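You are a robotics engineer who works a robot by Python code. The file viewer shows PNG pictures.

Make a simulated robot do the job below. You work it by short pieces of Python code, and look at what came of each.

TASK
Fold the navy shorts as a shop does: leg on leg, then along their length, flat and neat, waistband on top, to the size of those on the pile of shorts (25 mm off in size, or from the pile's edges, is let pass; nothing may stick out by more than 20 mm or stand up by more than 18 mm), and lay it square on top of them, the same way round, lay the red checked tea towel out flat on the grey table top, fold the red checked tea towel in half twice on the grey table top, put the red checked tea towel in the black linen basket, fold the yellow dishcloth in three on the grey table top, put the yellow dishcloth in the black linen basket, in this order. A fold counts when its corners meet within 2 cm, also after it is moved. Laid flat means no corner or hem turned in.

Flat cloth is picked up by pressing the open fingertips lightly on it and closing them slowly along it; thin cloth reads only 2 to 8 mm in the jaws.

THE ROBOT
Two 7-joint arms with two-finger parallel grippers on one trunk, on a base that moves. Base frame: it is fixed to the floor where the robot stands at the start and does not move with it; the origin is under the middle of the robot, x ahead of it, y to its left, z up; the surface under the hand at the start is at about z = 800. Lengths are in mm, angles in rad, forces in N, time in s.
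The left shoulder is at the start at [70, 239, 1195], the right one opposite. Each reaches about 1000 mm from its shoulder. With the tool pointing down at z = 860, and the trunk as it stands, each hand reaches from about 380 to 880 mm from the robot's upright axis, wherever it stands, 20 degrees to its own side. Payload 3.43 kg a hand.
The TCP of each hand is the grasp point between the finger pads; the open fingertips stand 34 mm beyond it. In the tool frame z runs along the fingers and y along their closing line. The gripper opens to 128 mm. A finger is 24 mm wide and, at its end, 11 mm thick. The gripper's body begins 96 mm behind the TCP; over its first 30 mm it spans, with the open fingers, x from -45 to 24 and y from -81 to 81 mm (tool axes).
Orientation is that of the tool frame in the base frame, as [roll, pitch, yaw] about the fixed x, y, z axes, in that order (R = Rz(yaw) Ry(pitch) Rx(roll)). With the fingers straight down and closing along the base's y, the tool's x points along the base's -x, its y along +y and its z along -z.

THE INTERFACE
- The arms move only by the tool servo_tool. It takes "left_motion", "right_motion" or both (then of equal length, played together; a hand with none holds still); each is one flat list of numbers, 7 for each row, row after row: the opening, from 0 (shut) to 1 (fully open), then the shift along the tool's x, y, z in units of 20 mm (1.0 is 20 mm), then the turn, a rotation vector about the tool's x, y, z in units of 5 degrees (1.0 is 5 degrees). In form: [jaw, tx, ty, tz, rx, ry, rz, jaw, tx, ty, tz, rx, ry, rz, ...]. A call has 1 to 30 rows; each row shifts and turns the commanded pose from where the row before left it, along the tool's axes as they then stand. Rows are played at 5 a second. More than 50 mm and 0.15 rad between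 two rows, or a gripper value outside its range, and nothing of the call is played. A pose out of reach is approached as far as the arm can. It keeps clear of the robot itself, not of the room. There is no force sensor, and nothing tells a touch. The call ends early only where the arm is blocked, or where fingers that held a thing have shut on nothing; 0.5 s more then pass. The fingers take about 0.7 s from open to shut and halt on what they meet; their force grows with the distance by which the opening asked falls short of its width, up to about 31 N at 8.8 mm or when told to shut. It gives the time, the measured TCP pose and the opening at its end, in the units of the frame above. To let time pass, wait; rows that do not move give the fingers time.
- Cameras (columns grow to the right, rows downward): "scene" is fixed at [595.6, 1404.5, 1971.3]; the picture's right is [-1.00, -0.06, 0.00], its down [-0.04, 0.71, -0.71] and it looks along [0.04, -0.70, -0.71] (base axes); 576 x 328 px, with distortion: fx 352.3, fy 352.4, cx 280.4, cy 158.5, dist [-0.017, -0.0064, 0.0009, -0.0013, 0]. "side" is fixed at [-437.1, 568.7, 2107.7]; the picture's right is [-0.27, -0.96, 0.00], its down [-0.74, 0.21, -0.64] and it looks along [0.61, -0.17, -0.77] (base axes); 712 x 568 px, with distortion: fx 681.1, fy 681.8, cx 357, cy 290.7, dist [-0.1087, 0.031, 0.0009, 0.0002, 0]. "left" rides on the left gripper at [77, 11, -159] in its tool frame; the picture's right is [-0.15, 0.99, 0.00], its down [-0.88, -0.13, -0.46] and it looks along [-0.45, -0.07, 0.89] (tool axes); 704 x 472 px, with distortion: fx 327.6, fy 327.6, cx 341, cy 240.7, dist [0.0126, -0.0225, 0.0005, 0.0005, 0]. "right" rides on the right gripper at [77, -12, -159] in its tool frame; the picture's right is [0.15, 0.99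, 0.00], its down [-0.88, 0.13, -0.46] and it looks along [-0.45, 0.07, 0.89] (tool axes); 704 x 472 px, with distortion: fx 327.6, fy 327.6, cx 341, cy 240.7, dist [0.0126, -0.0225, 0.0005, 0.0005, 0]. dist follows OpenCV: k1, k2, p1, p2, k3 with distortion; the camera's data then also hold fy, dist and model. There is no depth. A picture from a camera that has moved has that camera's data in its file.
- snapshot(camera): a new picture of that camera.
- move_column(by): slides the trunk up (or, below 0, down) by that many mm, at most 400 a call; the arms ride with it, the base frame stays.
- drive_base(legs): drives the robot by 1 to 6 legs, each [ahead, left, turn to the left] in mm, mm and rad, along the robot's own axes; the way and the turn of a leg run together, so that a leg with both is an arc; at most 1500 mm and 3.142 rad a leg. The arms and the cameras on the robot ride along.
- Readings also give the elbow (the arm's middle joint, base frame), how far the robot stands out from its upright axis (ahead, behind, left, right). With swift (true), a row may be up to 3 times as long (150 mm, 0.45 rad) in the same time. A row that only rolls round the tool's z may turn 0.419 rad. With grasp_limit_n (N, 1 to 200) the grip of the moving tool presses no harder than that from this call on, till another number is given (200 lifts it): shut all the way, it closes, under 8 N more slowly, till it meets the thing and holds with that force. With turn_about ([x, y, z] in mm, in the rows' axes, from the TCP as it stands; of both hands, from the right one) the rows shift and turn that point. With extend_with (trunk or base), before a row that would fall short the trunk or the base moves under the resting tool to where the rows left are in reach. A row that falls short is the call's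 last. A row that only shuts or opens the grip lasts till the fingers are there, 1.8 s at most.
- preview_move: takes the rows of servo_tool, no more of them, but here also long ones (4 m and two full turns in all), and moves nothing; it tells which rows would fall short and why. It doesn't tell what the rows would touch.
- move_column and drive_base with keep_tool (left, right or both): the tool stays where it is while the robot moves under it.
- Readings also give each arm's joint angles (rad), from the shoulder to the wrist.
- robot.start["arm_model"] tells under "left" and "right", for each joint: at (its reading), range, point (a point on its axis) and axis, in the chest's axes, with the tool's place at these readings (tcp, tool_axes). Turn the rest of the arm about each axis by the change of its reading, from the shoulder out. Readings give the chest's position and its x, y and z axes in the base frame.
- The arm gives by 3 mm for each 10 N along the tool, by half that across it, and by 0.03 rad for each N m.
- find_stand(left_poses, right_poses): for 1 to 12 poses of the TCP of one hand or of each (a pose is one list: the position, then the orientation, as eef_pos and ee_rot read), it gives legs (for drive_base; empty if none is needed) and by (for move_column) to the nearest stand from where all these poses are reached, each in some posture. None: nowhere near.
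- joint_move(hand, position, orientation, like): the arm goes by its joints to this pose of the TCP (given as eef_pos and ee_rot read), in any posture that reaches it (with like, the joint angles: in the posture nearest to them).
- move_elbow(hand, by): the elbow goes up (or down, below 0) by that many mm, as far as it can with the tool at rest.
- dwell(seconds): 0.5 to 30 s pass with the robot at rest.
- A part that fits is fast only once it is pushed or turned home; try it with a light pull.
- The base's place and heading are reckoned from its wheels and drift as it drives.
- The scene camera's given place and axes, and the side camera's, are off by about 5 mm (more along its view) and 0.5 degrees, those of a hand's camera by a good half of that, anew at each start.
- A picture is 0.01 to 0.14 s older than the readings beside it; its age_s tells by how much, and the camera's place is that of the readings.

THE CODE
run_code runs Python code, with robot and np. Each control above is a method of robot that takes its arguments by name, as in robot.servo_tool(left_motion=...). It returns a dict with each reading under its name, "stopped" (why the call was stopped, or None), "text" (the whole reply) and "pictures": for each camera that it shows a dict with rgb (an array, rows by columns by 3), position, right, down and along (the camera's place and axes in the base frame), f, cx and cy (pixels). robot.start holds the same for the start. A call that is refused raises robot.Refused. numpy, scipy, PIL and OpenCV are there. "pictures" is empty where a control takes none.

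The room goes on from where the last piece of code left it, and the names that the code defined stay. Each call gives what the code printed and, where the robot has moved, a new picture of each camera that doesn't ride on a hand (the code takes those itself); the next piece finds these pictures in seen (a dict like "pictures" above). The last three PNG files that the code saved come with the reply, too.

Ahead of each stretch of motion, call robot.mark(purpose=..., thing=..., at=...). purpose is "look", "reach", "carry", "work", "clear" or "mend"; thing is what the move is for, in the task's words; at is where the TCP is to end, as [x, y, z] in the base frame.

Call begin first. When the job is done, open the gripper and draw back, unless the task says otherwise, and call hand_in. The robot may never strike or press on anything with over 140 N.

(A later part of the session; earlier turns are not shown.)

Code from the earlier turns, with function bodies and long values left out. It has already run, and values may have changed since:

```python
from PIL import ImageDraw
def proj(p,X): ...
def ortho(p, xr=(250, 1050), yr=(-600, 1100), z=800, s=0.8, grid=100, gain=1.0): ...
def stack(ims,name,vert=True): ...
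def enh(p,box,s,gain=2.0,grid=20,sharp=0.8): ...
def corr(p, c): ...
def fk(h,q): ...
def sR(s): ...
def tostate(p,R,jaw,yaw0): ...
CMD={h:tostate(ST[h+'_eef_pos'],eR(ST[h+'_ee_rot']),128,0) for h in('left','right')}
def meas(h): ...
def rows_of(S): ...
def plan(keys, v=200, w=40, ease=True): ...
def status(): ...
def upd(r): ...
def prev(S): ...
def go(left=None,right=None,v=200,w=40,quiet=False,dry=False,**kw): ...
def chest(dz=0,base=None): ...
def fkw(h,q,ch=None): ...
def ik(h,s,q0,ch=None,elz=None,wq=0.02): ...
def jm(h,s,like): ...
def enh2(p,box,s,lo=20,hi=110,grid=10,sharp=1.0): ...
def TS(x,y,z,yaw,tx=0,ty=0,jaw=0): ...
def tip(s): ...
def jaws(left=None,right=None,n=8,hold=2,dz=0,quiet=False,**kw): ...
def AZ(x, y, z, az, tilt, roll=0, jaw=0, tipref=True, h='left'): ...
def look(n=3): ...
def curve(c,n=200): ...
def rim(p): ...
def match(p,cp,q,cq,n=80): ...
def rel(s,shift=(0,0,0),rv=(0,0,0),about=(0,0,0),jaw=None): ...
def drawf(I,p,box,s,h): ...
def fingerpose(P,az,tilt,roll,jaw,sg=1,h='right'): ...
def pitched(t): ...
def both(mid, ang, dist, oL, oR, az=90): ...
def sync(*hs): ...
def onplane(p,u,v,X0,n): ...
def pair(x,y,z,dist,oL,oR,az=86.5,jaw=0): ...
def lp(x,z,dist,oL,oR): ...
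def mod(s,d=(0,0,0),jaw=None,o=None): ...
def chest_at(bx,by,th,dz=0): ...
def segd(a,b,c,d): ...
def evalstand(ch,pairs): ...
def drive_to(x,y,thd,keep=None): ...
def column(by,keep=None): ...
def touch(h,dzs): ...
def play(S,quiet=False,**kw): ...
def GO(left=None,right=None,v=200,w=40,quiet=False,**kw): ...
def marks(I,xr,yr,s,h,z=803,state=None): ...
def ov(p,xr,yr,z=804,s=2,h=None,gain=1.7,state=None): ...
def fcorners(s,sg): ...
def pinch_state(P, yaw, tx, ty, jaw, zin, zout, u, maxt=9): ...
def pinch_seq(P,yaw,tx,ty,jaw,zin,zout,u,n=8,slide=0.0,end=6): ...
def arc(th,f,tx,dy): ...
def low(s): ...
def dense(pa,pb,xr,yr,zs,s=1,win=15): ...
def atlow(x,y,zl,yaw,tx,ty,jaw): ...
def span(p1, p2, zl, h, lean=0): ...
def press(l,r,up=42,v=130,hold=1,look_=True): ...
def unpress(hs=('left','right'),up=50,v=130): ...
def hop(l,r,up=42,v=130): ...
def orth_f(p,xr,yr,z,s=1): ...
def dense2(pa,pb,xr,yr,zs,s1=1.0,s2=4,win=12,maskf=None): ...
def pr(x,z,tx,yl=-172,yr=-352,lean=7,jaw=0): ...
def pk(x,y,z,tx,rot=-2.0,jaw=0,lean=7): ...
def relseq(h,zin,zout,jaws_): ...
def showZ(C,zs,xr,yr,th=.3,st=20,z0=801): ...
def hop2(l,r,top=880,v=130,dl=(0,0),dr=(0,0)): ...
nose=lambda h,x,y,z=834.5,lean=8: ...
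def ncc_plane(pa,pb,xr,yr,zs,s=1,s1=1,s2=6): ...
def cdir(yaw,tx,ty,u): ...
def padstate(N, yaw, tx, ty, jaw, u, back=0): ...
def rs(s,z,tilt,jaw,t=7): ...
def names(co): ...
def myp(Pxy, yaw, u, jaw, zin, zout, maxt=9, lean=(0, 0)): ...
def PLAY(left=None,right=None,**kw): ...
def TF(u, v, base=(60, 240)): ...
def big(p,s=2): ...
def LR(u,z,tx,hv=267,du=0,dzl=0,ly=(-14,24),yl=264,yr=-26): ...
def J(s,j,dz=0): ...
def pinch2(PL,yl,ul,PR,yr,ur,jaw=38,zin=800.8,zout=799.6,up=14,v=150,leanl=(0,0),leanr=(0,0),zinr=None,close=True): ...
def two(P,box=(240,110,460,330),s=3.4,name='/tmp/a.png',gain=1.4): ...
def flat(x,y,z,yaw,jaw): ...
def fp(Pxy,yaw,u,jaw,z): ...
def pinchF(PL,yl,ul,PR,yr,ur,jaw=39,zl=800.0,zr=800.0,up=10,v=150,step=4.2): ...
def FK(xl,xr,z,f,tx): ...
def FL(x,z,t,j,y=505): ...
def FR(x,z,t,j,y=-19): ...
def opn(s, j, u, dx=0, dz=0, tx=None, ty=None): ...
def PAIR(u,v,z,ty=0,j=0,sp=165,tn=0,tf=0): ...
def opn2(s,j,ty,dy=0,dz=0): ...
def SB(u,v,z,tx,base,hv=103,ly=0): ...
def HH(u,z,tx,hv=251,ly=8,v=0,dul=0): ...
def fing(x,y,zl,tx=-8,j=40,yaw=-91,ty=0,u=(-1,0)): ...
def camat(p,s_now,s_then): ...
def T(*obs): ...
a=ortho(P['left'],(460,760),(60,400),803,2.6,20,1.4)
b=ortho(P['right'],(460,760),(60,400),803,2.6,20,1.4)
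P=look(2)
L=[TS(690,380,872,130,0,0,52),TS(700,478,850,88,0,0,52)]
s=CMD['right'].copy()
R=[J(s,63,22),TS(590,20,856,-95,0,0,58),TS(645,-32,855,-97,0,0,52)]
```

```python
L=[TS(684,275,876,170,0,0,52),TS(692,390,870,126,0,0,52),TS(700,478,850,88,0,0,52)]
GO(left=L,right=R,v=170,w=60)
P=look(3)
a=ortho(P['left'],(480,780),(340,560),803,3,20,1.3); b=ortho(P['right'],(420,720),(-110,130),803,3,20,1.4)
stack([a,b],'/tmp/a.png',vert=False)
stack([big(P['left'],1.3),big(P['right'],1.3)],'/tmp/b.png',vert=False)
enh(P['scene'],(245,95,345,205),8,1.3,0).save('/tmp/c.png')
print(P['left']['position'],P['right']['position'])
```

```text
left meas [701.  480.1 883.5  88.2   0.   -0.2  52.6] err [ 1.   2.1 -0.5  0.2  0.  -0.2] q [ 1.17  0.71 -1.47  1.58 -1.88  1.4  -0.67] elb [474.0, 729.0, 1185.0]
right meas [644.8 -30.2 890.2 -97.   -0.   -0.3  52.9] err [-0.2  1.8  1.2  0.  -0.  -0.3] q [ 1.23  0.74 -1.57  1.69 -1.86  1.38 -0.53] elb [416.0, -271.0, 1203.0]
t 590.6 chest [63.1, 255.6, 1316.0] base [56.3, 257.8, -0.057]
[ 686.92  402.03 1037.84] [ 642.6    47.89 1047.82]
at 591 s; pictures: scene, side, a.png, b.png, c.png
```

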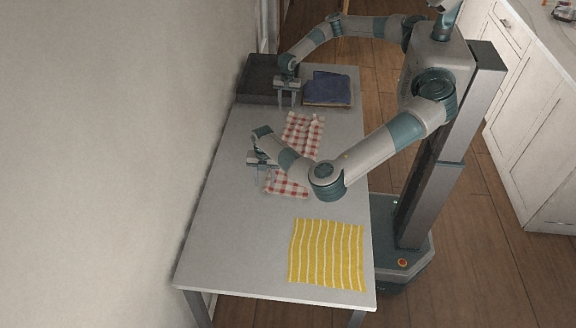

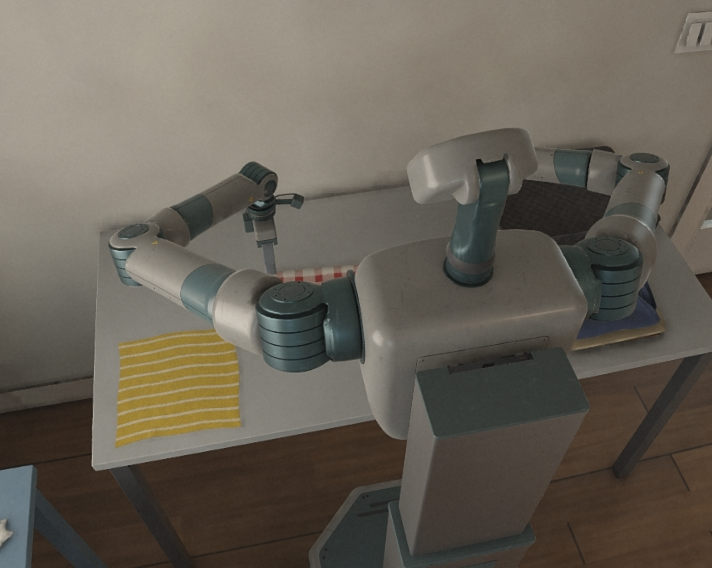

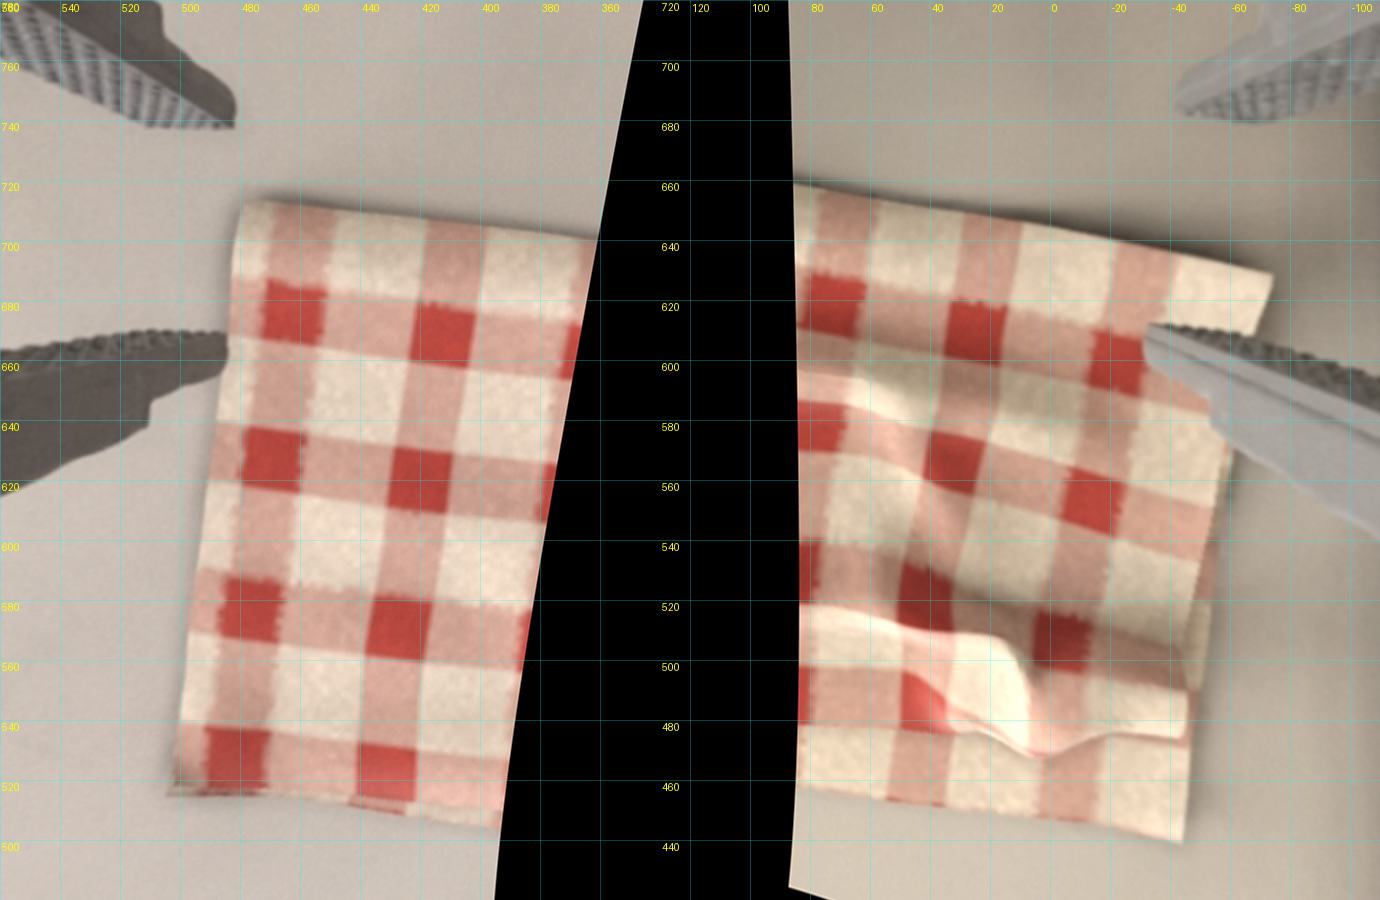

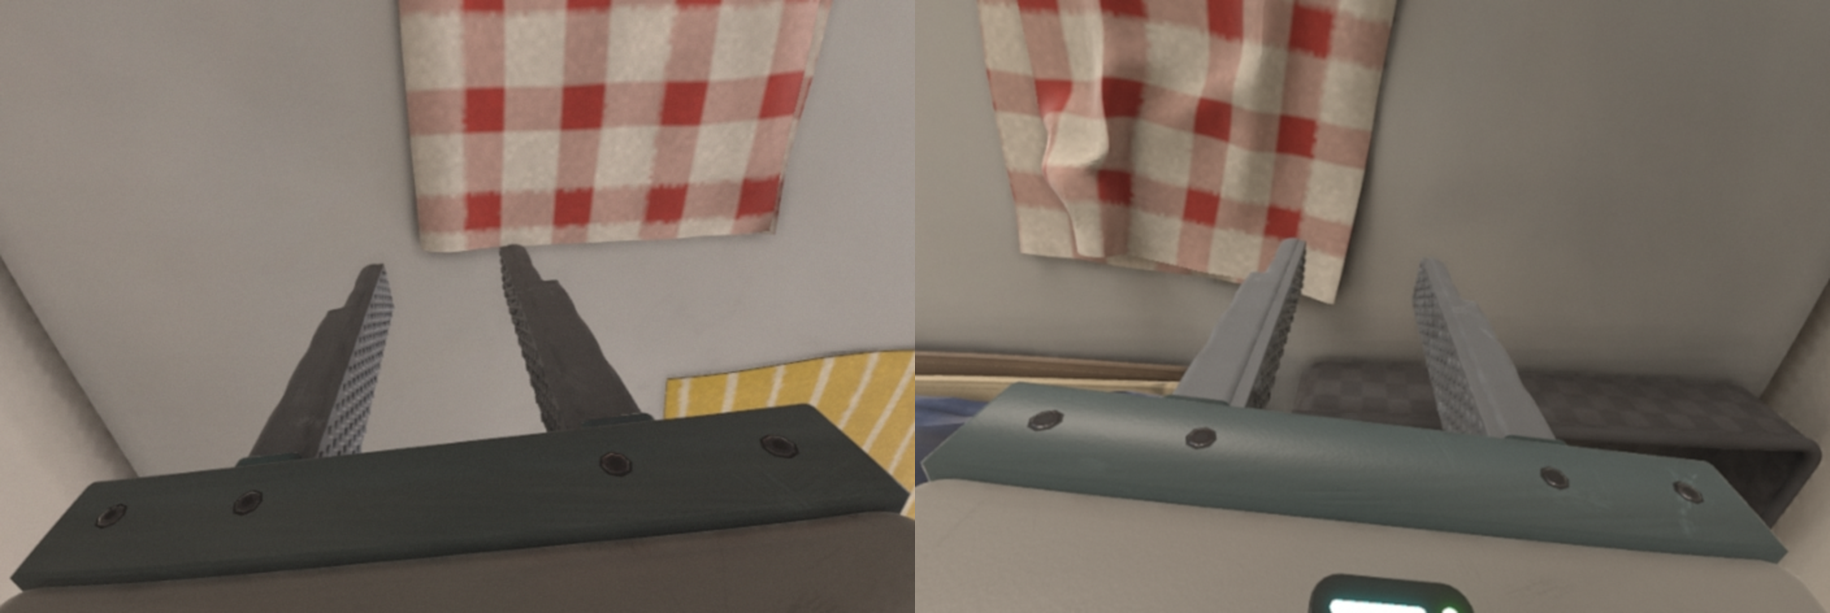

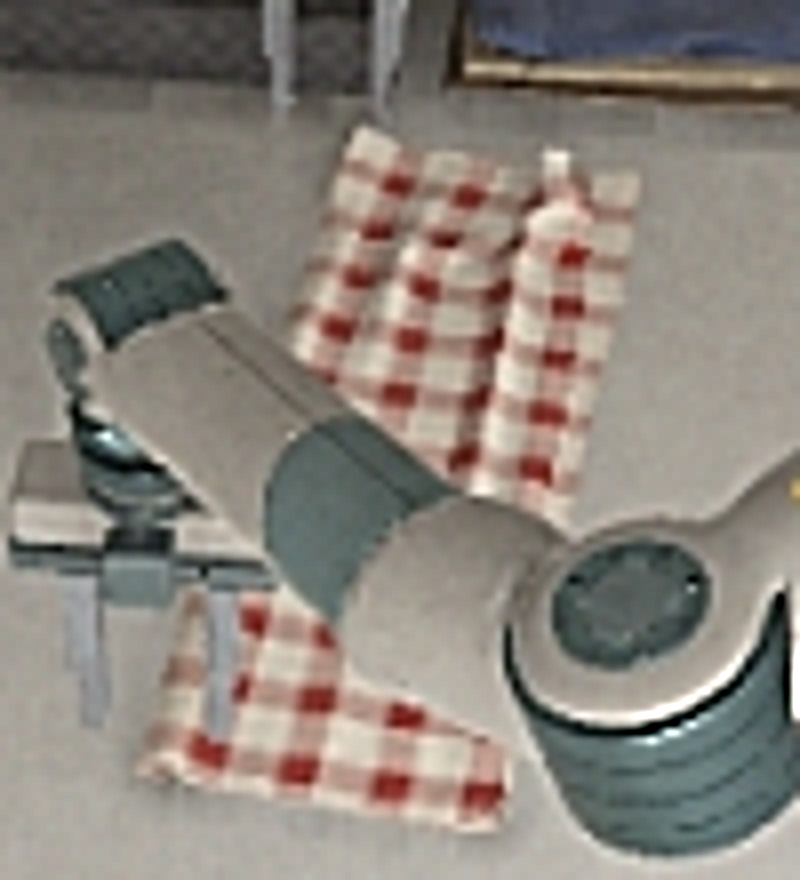

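```python
PL=(677,456); PR=(603,-34)
pinchF(PL,83,(-1,0),PR,-100,(-1,0),jaw=46,zl=801.0,zr=800.4,up=22,v=120,step=4.8)
sl=CMD['left'].copy(); sr=CMD['right'].copy()
GO(left=[sl+np.array([-4,0,28,0,0,0,0])],right=[sr+np.array([-4,0,28,0,0,0,0])],v=50)
P=look(3)
stack([big(P['left'],1.3),big(P['right'],1.3)],'/tmp/b.png',vert=False)
enh(P['scene'],(245,95,345,205),8,1.3,0).save('/tmp/c.png')
```

```text
left meas [701.  457.2 837.2  82.8   0.1  -0.2  45.4] err [ 1.   1.2  2.2 -0.2  0.1 -0.2] q [ 1.12  0.65 -1.5   1.5  -1.92  1.34 -0.75] elb [480.0, 704.0, 1161.0]
right meas [ 624.9  -32.6  836.6 -100.1    0.2   -0.2   44.6] err [-1.1  1.4  2.2 -0.1  0.2 -0.2] q [ 1.15  0.75 -1.61  1.68 -1.93  1.29 -0.46] elb [405.0, -271.0, 1179.0]
t 593.1 chest [62.4, 255.2, 1316.4] base [56.4, 257.8, -0.057]
left meas [680.2 457.2 837.2  83.1   0.3  -0.    2.5] err [ 1.7  1.2  1.5  0.1  0.3 -0. ] q [ 1.11  0.68 -1.51  1.59 -1.95  1.35 -0.69] elb [472.0, 715.0, 1160.0]
right meas [ 604.1  -32.6  836.4 -100.1   -0.    -0.3   11.9] err [-0.4  1.4  1.3 -0.1 -0.  -0.3] q [ 1.14  0.78 -1.62  1.75 -1.95  1.3  -0.42] elb [396.0, -280.0, 1178.0]
t 595.6 chest [62.2, 255.4, 1316.2] base [56.3, 257.8, -0.057]
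left meas [675.7 457.7 863.2  83.1   0.1  -0.    2.5] err [ 1.2  1.7 -0.5  0.1  0.1 -0. ] q [ 1.14  0.7  -1.49  1.64 -1.92  1.39 -0.67] elb [472.0, 723.0, 1172.0]
right meas [ 599.3  -31.8  864.3 -100.1   -0.1   -0.3   11.9] err [-1.2  2.2  1.2 -0.1 -0.1 -0.3] q [ 1.18  0.8  -1.6   1.81 -1.92  1.34 -0.39] elb [394.0, -288.0, 1191.0]
t 596.9 chest [62.9, 255.5, 1316.2] base [56.3, 257.8, -0.057]
at 597 s; pictures: scene, side, b.png, c.png
```

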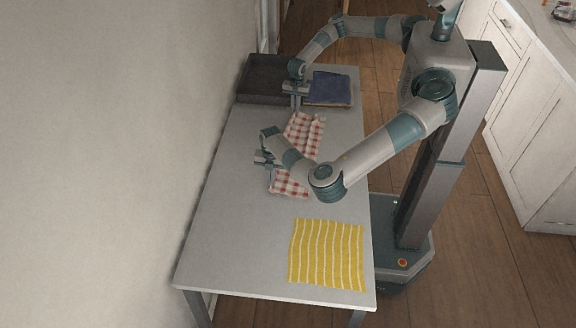

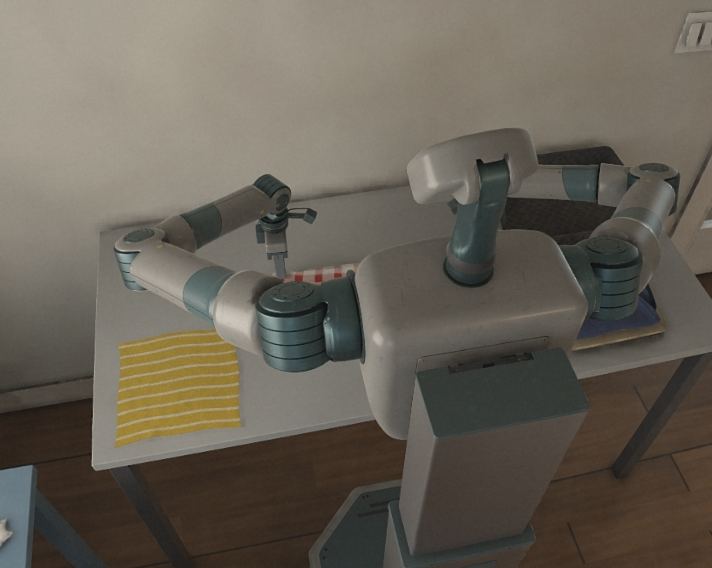

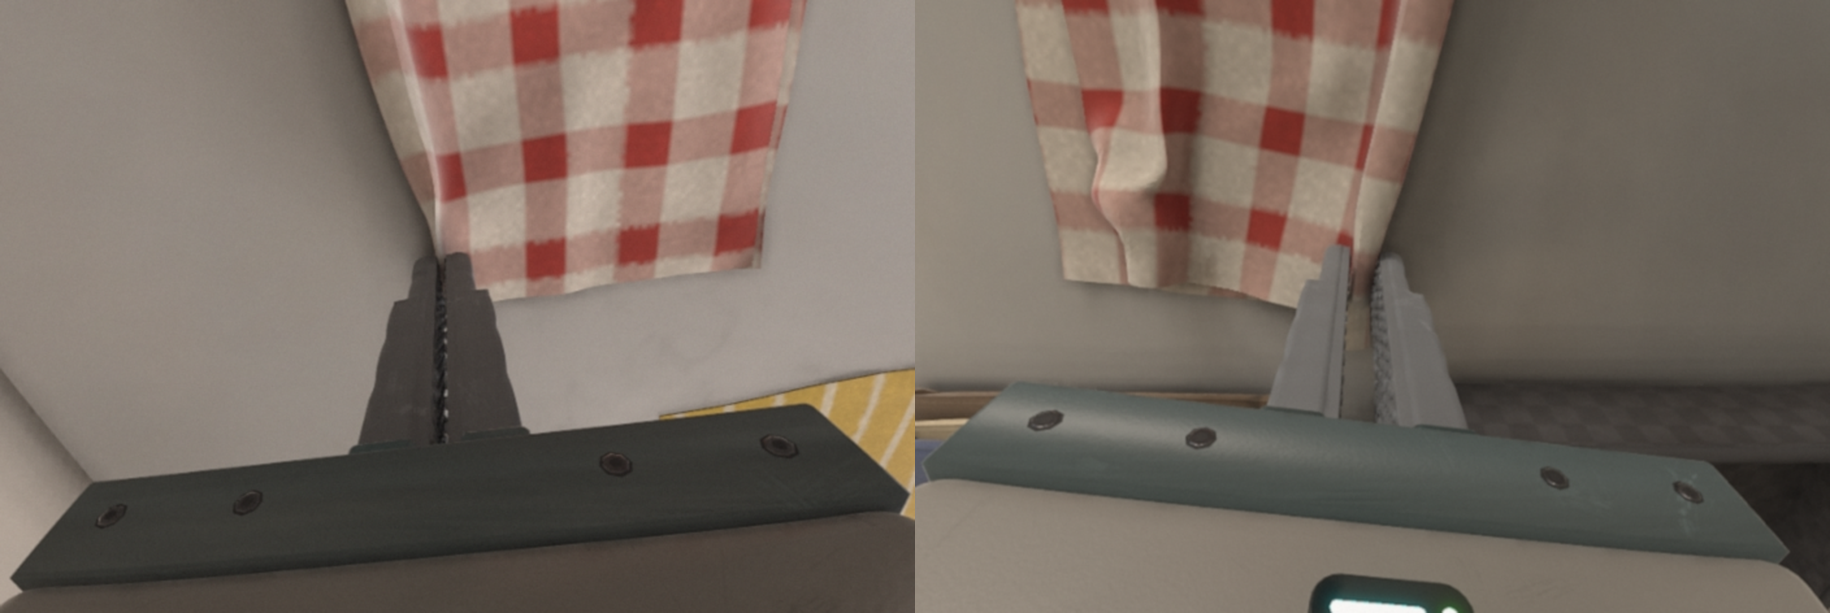

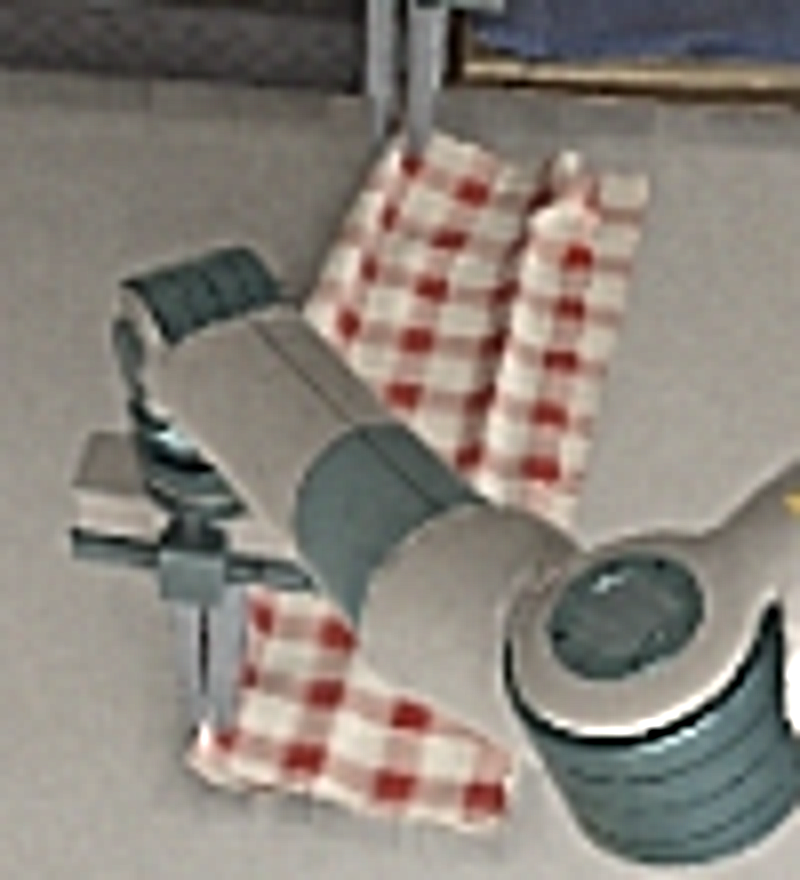

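```python
P=look(4)
a=ortho(P['left'],(480,740),(380,560),803,3.5,20,1.3); b=ortho(P['right'],(400,660),(-100,80),803,3.5,20,1.5)
stack([a,b],'/tmp/a.png',vert=False)
stack([enh(P['scene'],(262,178,312,205),20,1.3,5),enh(P['scene'],(280,100,330,127),20,1.3,5)],'/tmp/c.png')
two(P,(260,60,440,240),4.6,'/tmp/b.png',1.6)
```

```text
at 597 s; pictures: a.png, c.png, b.png
```

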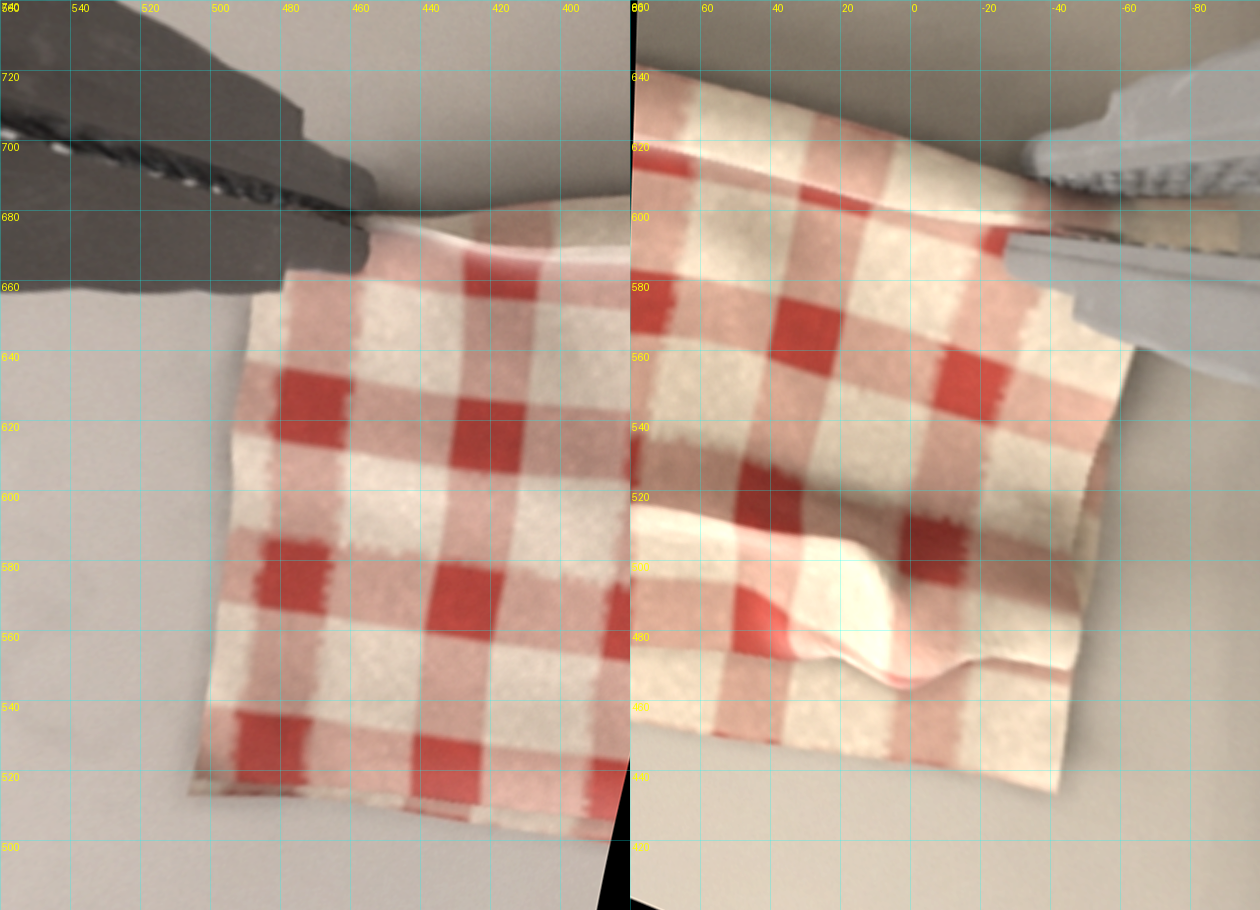

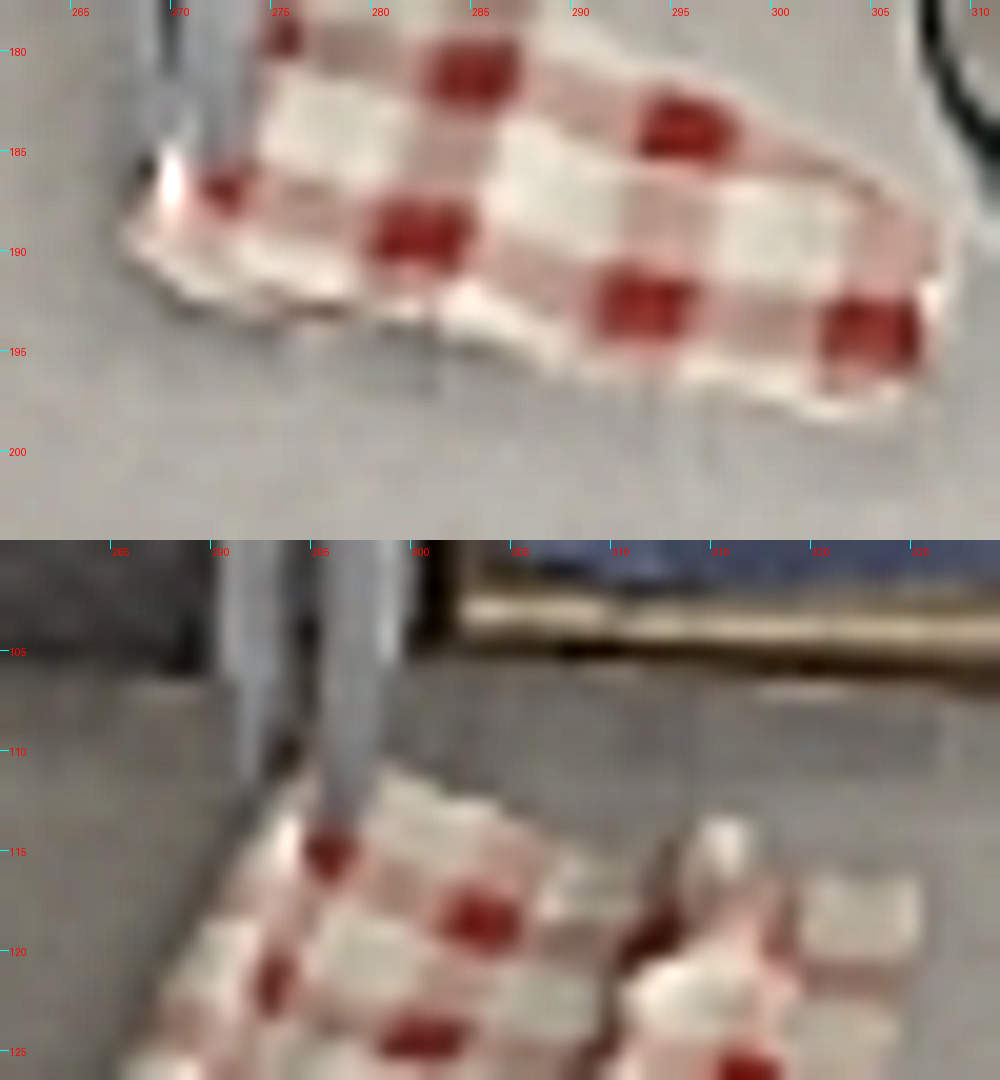

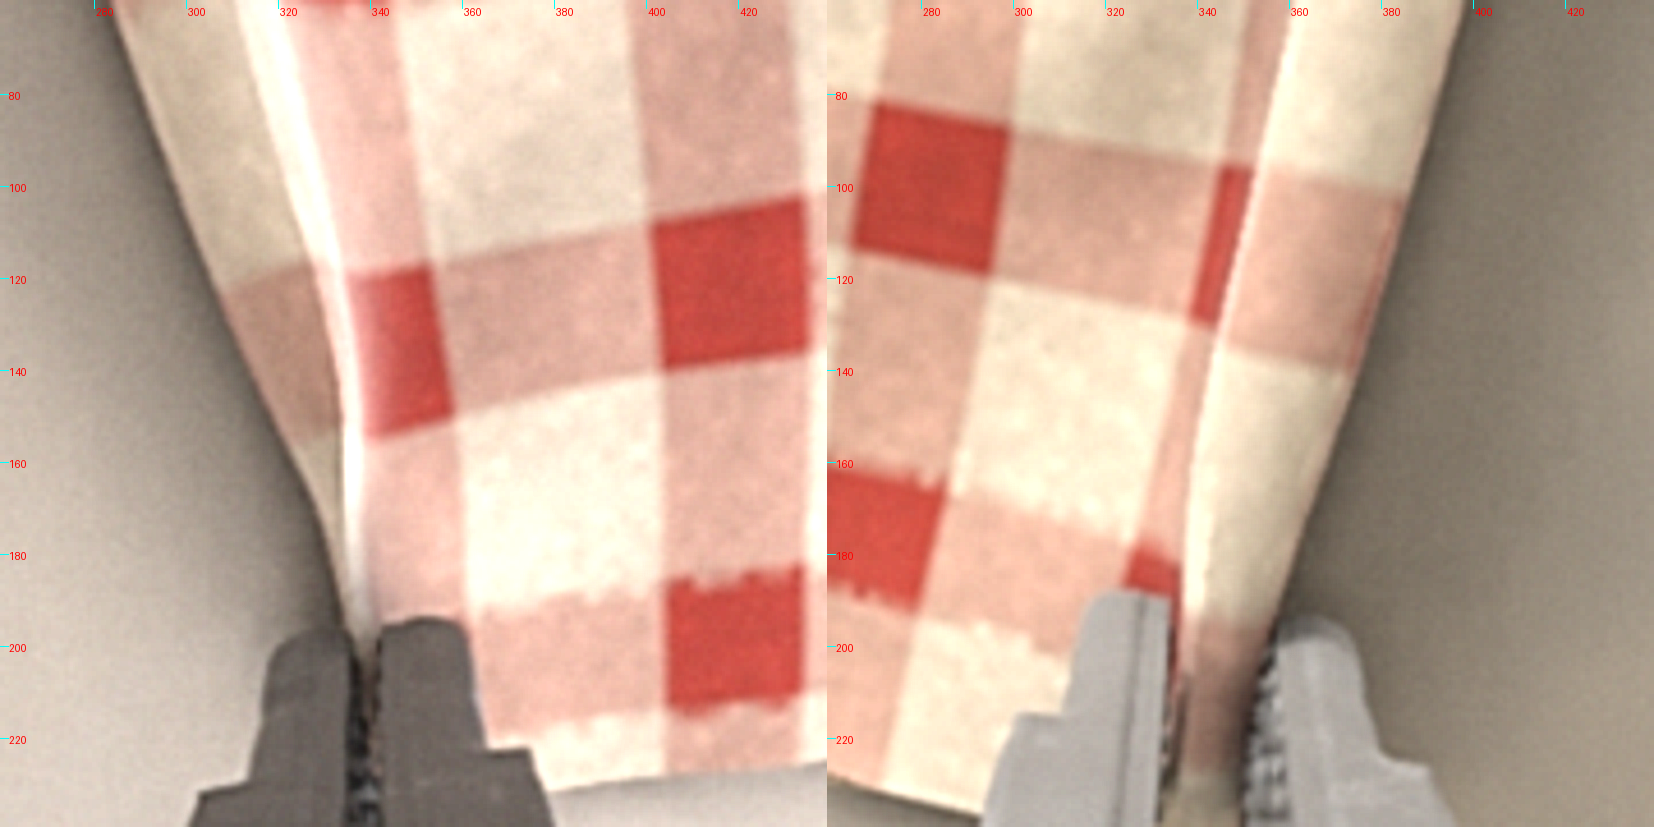

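```python
P=look(8)
box=(262,178,292,203); s=36
I=enh(P['scene'],box,s,1.3,5,sharp=1.2); D=ImageDraw.Draw(I)
for z,c in((802,'cyan'),(815,'yellow'),(830,'lime'),(845,'magenta')):
    pts=[proj(P['scene'],np.array([x-1,480+(700-x)*0.125-13,z],float)) for x in range(600,711,10)]
    for q in pts:
        u=(q[0]+.5-box[0])*s; v=(q[1]+.5-box[1])*s; D.ellipse([u-3,v-3,u+3,v+3],fill=c)
I.save('/tmp/a.png')
print(proj(P['scene'],np.array([513,507-13,802.])), proj(P['scene'],tip(CMD['left'])+[0,12-13,0]))
enh(P['side'],(262,250,302,290),22,1.5,10).save('/tmp/b.png')
```

```text
[310.15 199.09] [272.1  185.84]
at 597 s; pictures: a.png, b.png
```

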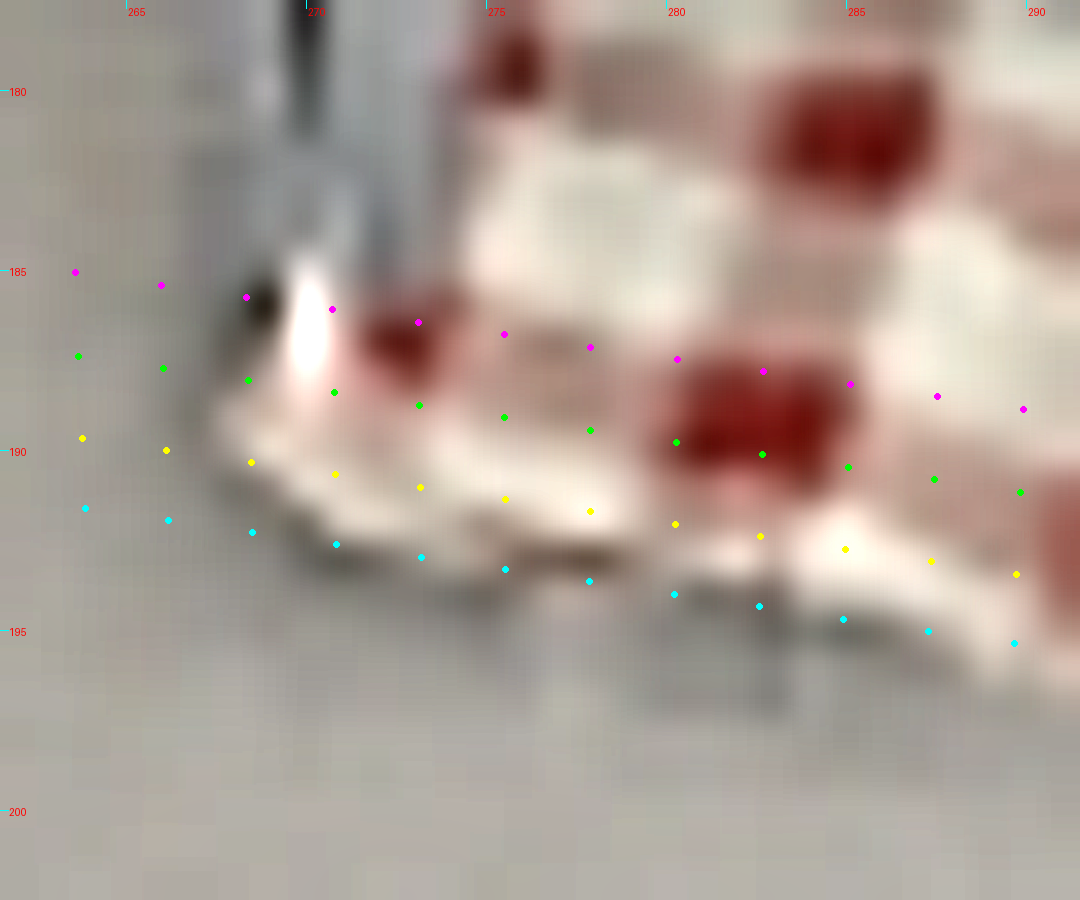

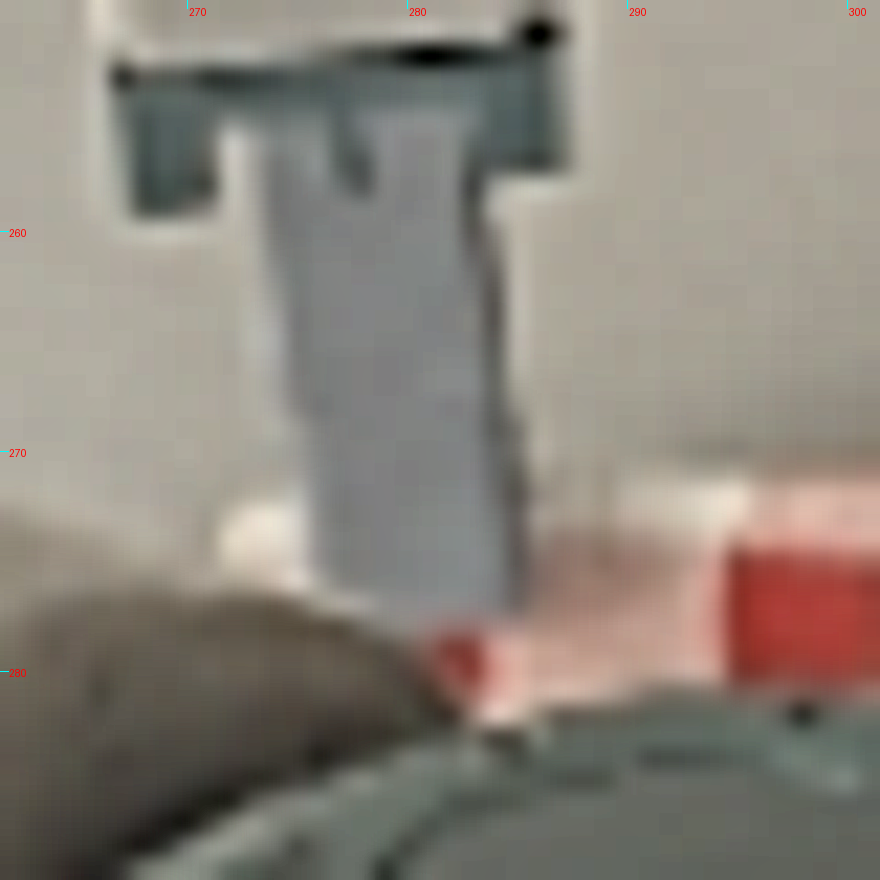

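```python
sl=fp(PL,83,(-1,0),3,806); sr=fp(PR,-100,(-1,0),3,805)
GO(left=[J(sl,0)],right=[J(sr,0)],v=60,quiet=True)
ul=(-np.cos(np.radians(7)),np.sin(np.radians(7))); ur=(-np.cos(np.radians(10)),np.sin(np.radians(10)))
L=[fp(PL,83,ul,j,z) for j,z in((14,806),(30,806),(46,808),(56,816),(56,830))]
R=[fp(PR,-100,ur,j,z) for j,z in((20,805),(34,805),(48,807),(56,816),(56,832))]
PLAY(left=L,right=R)
P=look(3)
a=ortho(P['left'],(480,760),(380,560),803,3.5,20,1.3); b=ortho(P['right'],(400,680),(-100,80),803,3.5,20,1.5)
stack([a,b],'/tmp/a.png',vert=False)
stack([enh(P['scene'],(258,178,312,205),20,1.3,5),enh(P['scene'],(276,100,330,127),20,1.3,5)],'/tmp/c.png')
print(P['left']['position'],P['right']['position'])
```

```text
left meas [706.  453.8 863.4  83.1  -0.   -0.1  56.5] err [ 1.2  1.2 -0.6  0.1 -0.  -0.1] q [ 1.15  0.65 -1.48  1.52 -1.9   1.39 -0.74] elb [485.0, 704.0, 1173.0]
right meas [ 628.9  -37.4  867.1 -100.1    0.2   -0.1   56.2] err [-1.7  1.5  1.1 -0.1  0.2 -0.1] q [ 1.19  0.77 -1.58  1.72 -1.9   1.34 -0.46] elb [404.0, -279.0, 1192.0]
t 599.6 chest [62.9, 255.4, 1316.2] base [56.3, 257.8, -0.057]
[ 685.32  377.05 1017.64] [ 630.36   40.2  1024.91]
at 600 s; pictures: scene, side, a.png, c.png
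```

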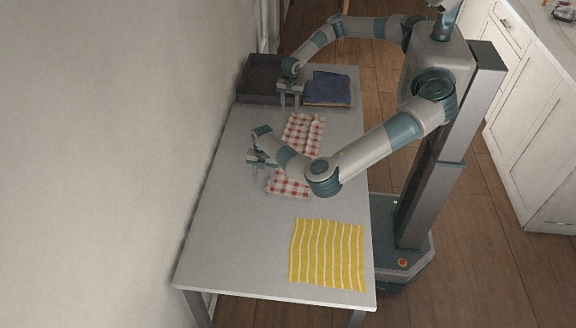

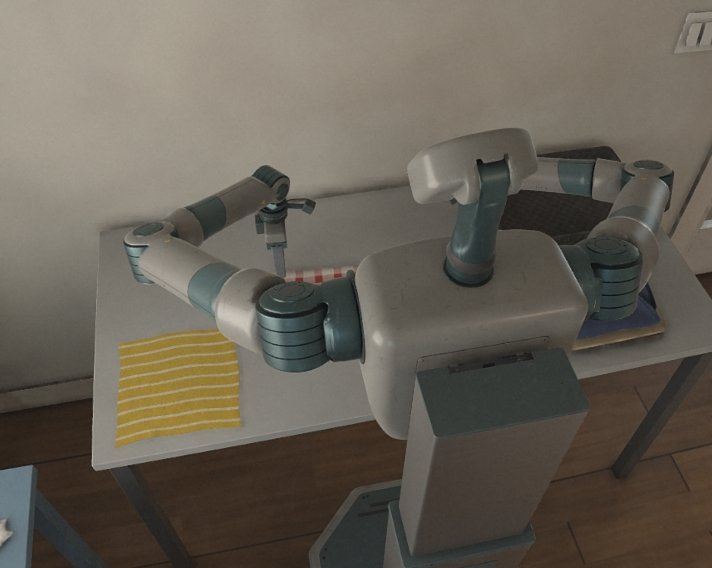

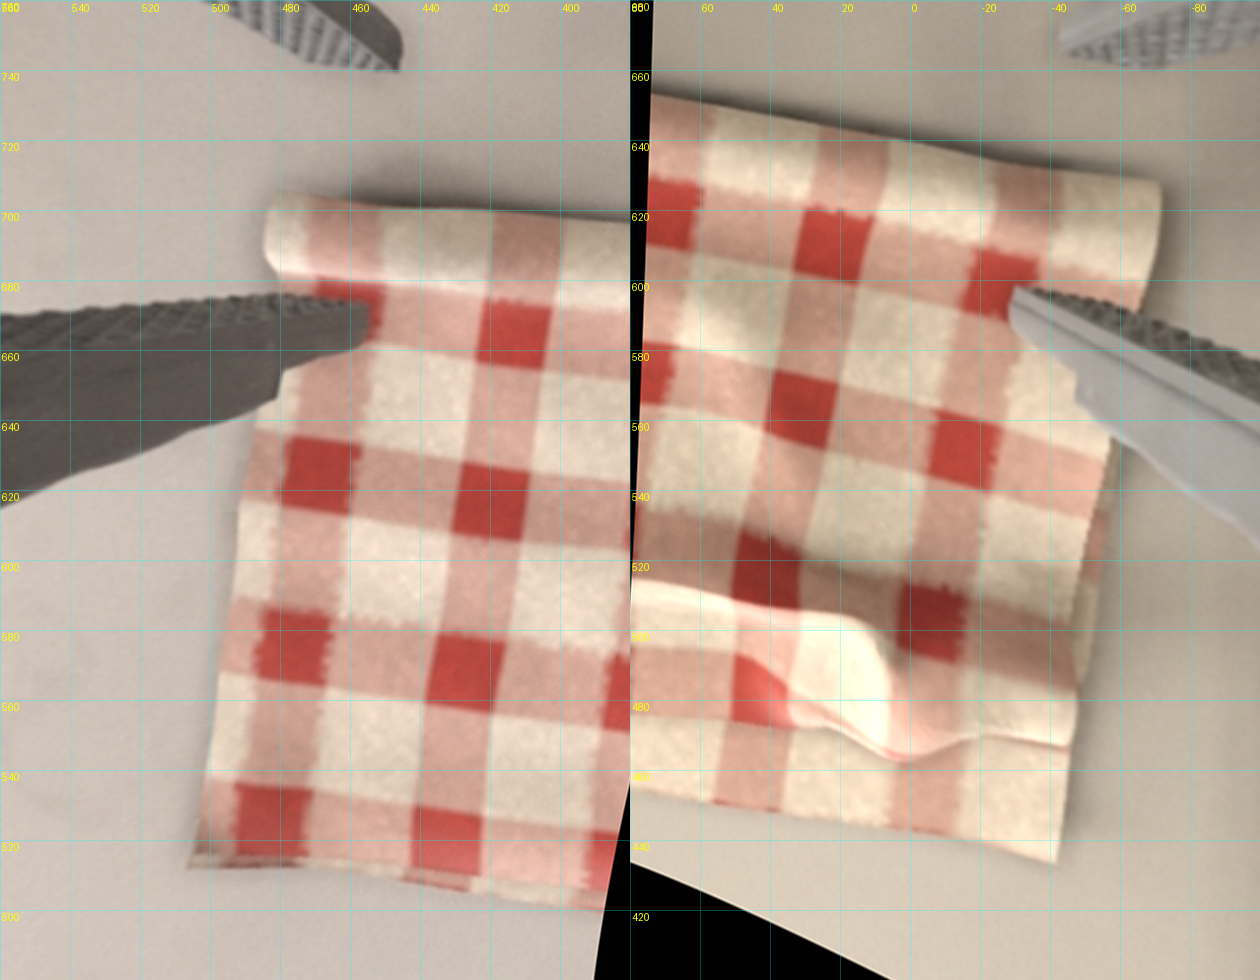

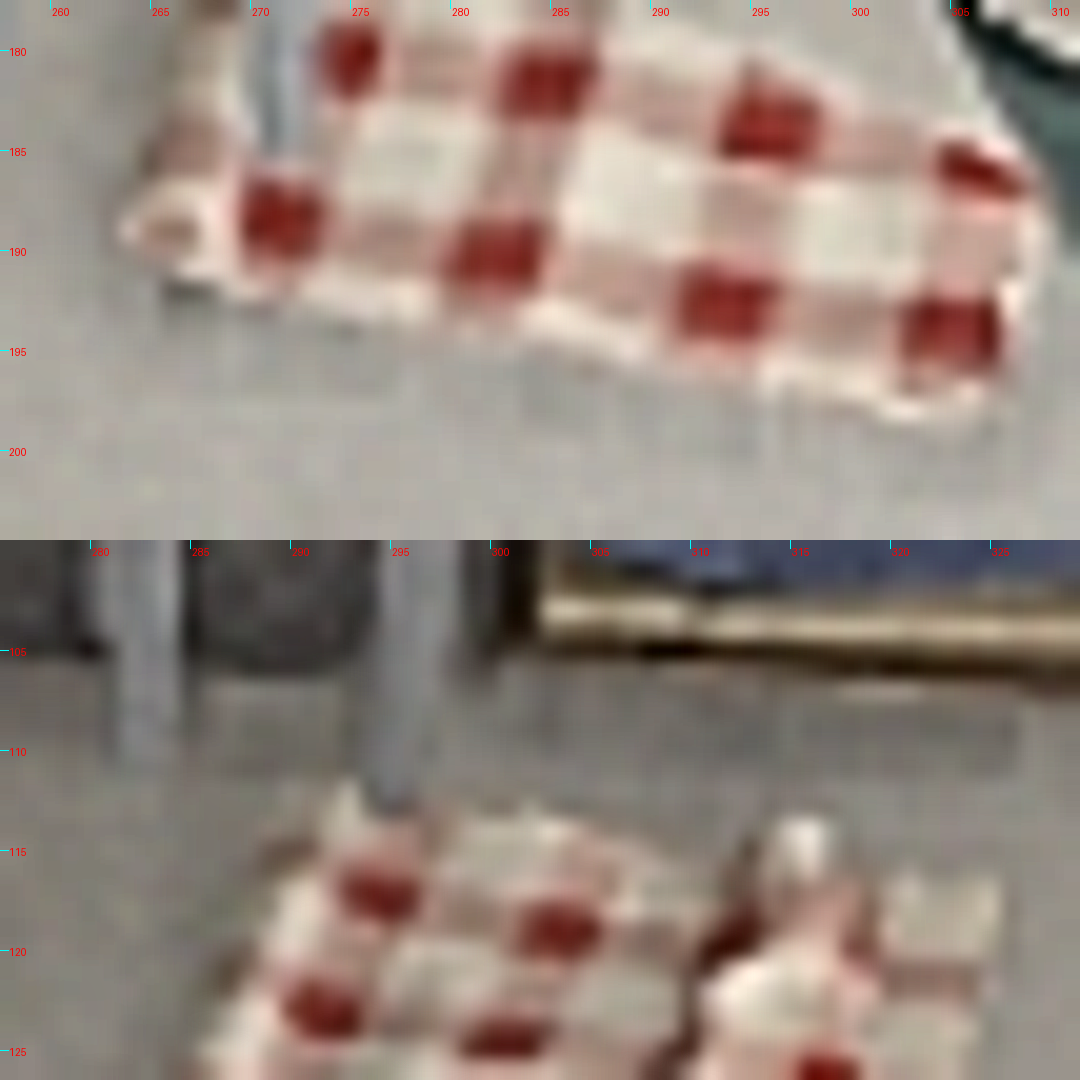

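```python
PL=(637,461); PR=(563,-28)
pinchF(PL,83,ul,PR,-100,ur,jaw=56,zl=800.8,zr=800.2,up=28,v=110,step=4.6)
sl=CMD['left'].copy(); sr=CMD['right'].copy()
GO(left=[sl+np.array([-4,0,32,0,0,0,0])],right=[sr+np.array([-4,0,32,0,0,0,0])],v=50)
P=look(6)
a=ortho(P['left'],(480,740),(380,560),803,3.5,20,1.3); b=ortho(P['right'],(400,660),(-100,80),803,3.5,20,1.5)
stack([a,b],'/tmp/a.png',vert=False)
stack([enh(P['scene'],(262,178,312,205),20,1.3,5),enh(P['scene'],(280,100,330,127),20,1.3,5)],'/tmp/c.png')
two(P,(260,60,440,240),4.6,'/tmp/b.png',1.5)
```

```text
left meas [666.1 459.3 837.1  83.1  -0.    0.   56.5] err [ 1.3  1.7  2.3  0.1 -0.   0. ] q [ 1.1   0.7  -1.5   1.63 -1.96  1.36 -0.67] elb [466.0, 723.0, 1158.0]
right meas [ 589.4  -31.1  836.6 -100.1    0.2   -0.3   56.2] err [-1.2  1.8  2.4 -0.1  0.2 -0.3] q [ 1.13  0.79 -1.62  1.8  -1.97  1.3  -0.38] elb [390.0, -286.0, 1178.0]
t 602.2 chest [62.1, 255.3, 1316.0] base [56.4, 257.8, -0.057]
left meas [640.9 461.7 837.4  83.   -0.   -0.1  12.2] err [ 2.4  0.9  1.9 -0.  -0.  -0.1] q [ 1.08  0.73 -1.51  1.72 -1.98  1.36 -0.61] elb [456.0, 736.0, 1157.0]
right meas [563.9 -26.8 836.6 -99.9   0.3  -0.2   2.2] err [-0.6  1.5  1.7  0.1  0.3 -0.2] q [ 1.12  0.82 -1.63  1.88 -2.01  1.31 -0.32] elb [380.0, -294.0, 1176.0]
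t 605.5 chest [62.0, 255.3, 1315.8] base [56.3, 257.8, -0.057]
left meas [635.5 462.2 867.3  83.   -0.2  -0.1  12.2] err [ 1.   1.4 -0.2 -0.  -0.2 -0.1] q [ 1.13  0.76 -1.51  1.79 -1.94  1.4  -0.58] elb [457.0, 744.0, 1174.0]
right meas [559.5 -26.6 868.4 -99.9   0.2  -0.2   2.2] err [-1.   1.7  1.5  0.1  0.2 -0.2] q [ 1.16  0.85 -1.61  1.95 -1.97  1.36 -0.3 ] elb [378.0, -302.0, 1191.0]
t 607.0 chest [62.5, 255.5, 1315.5] base [56.3, 257.8, -0.057]
at 607 s; pictures: scene, side, a.png, c.png, b.png
```

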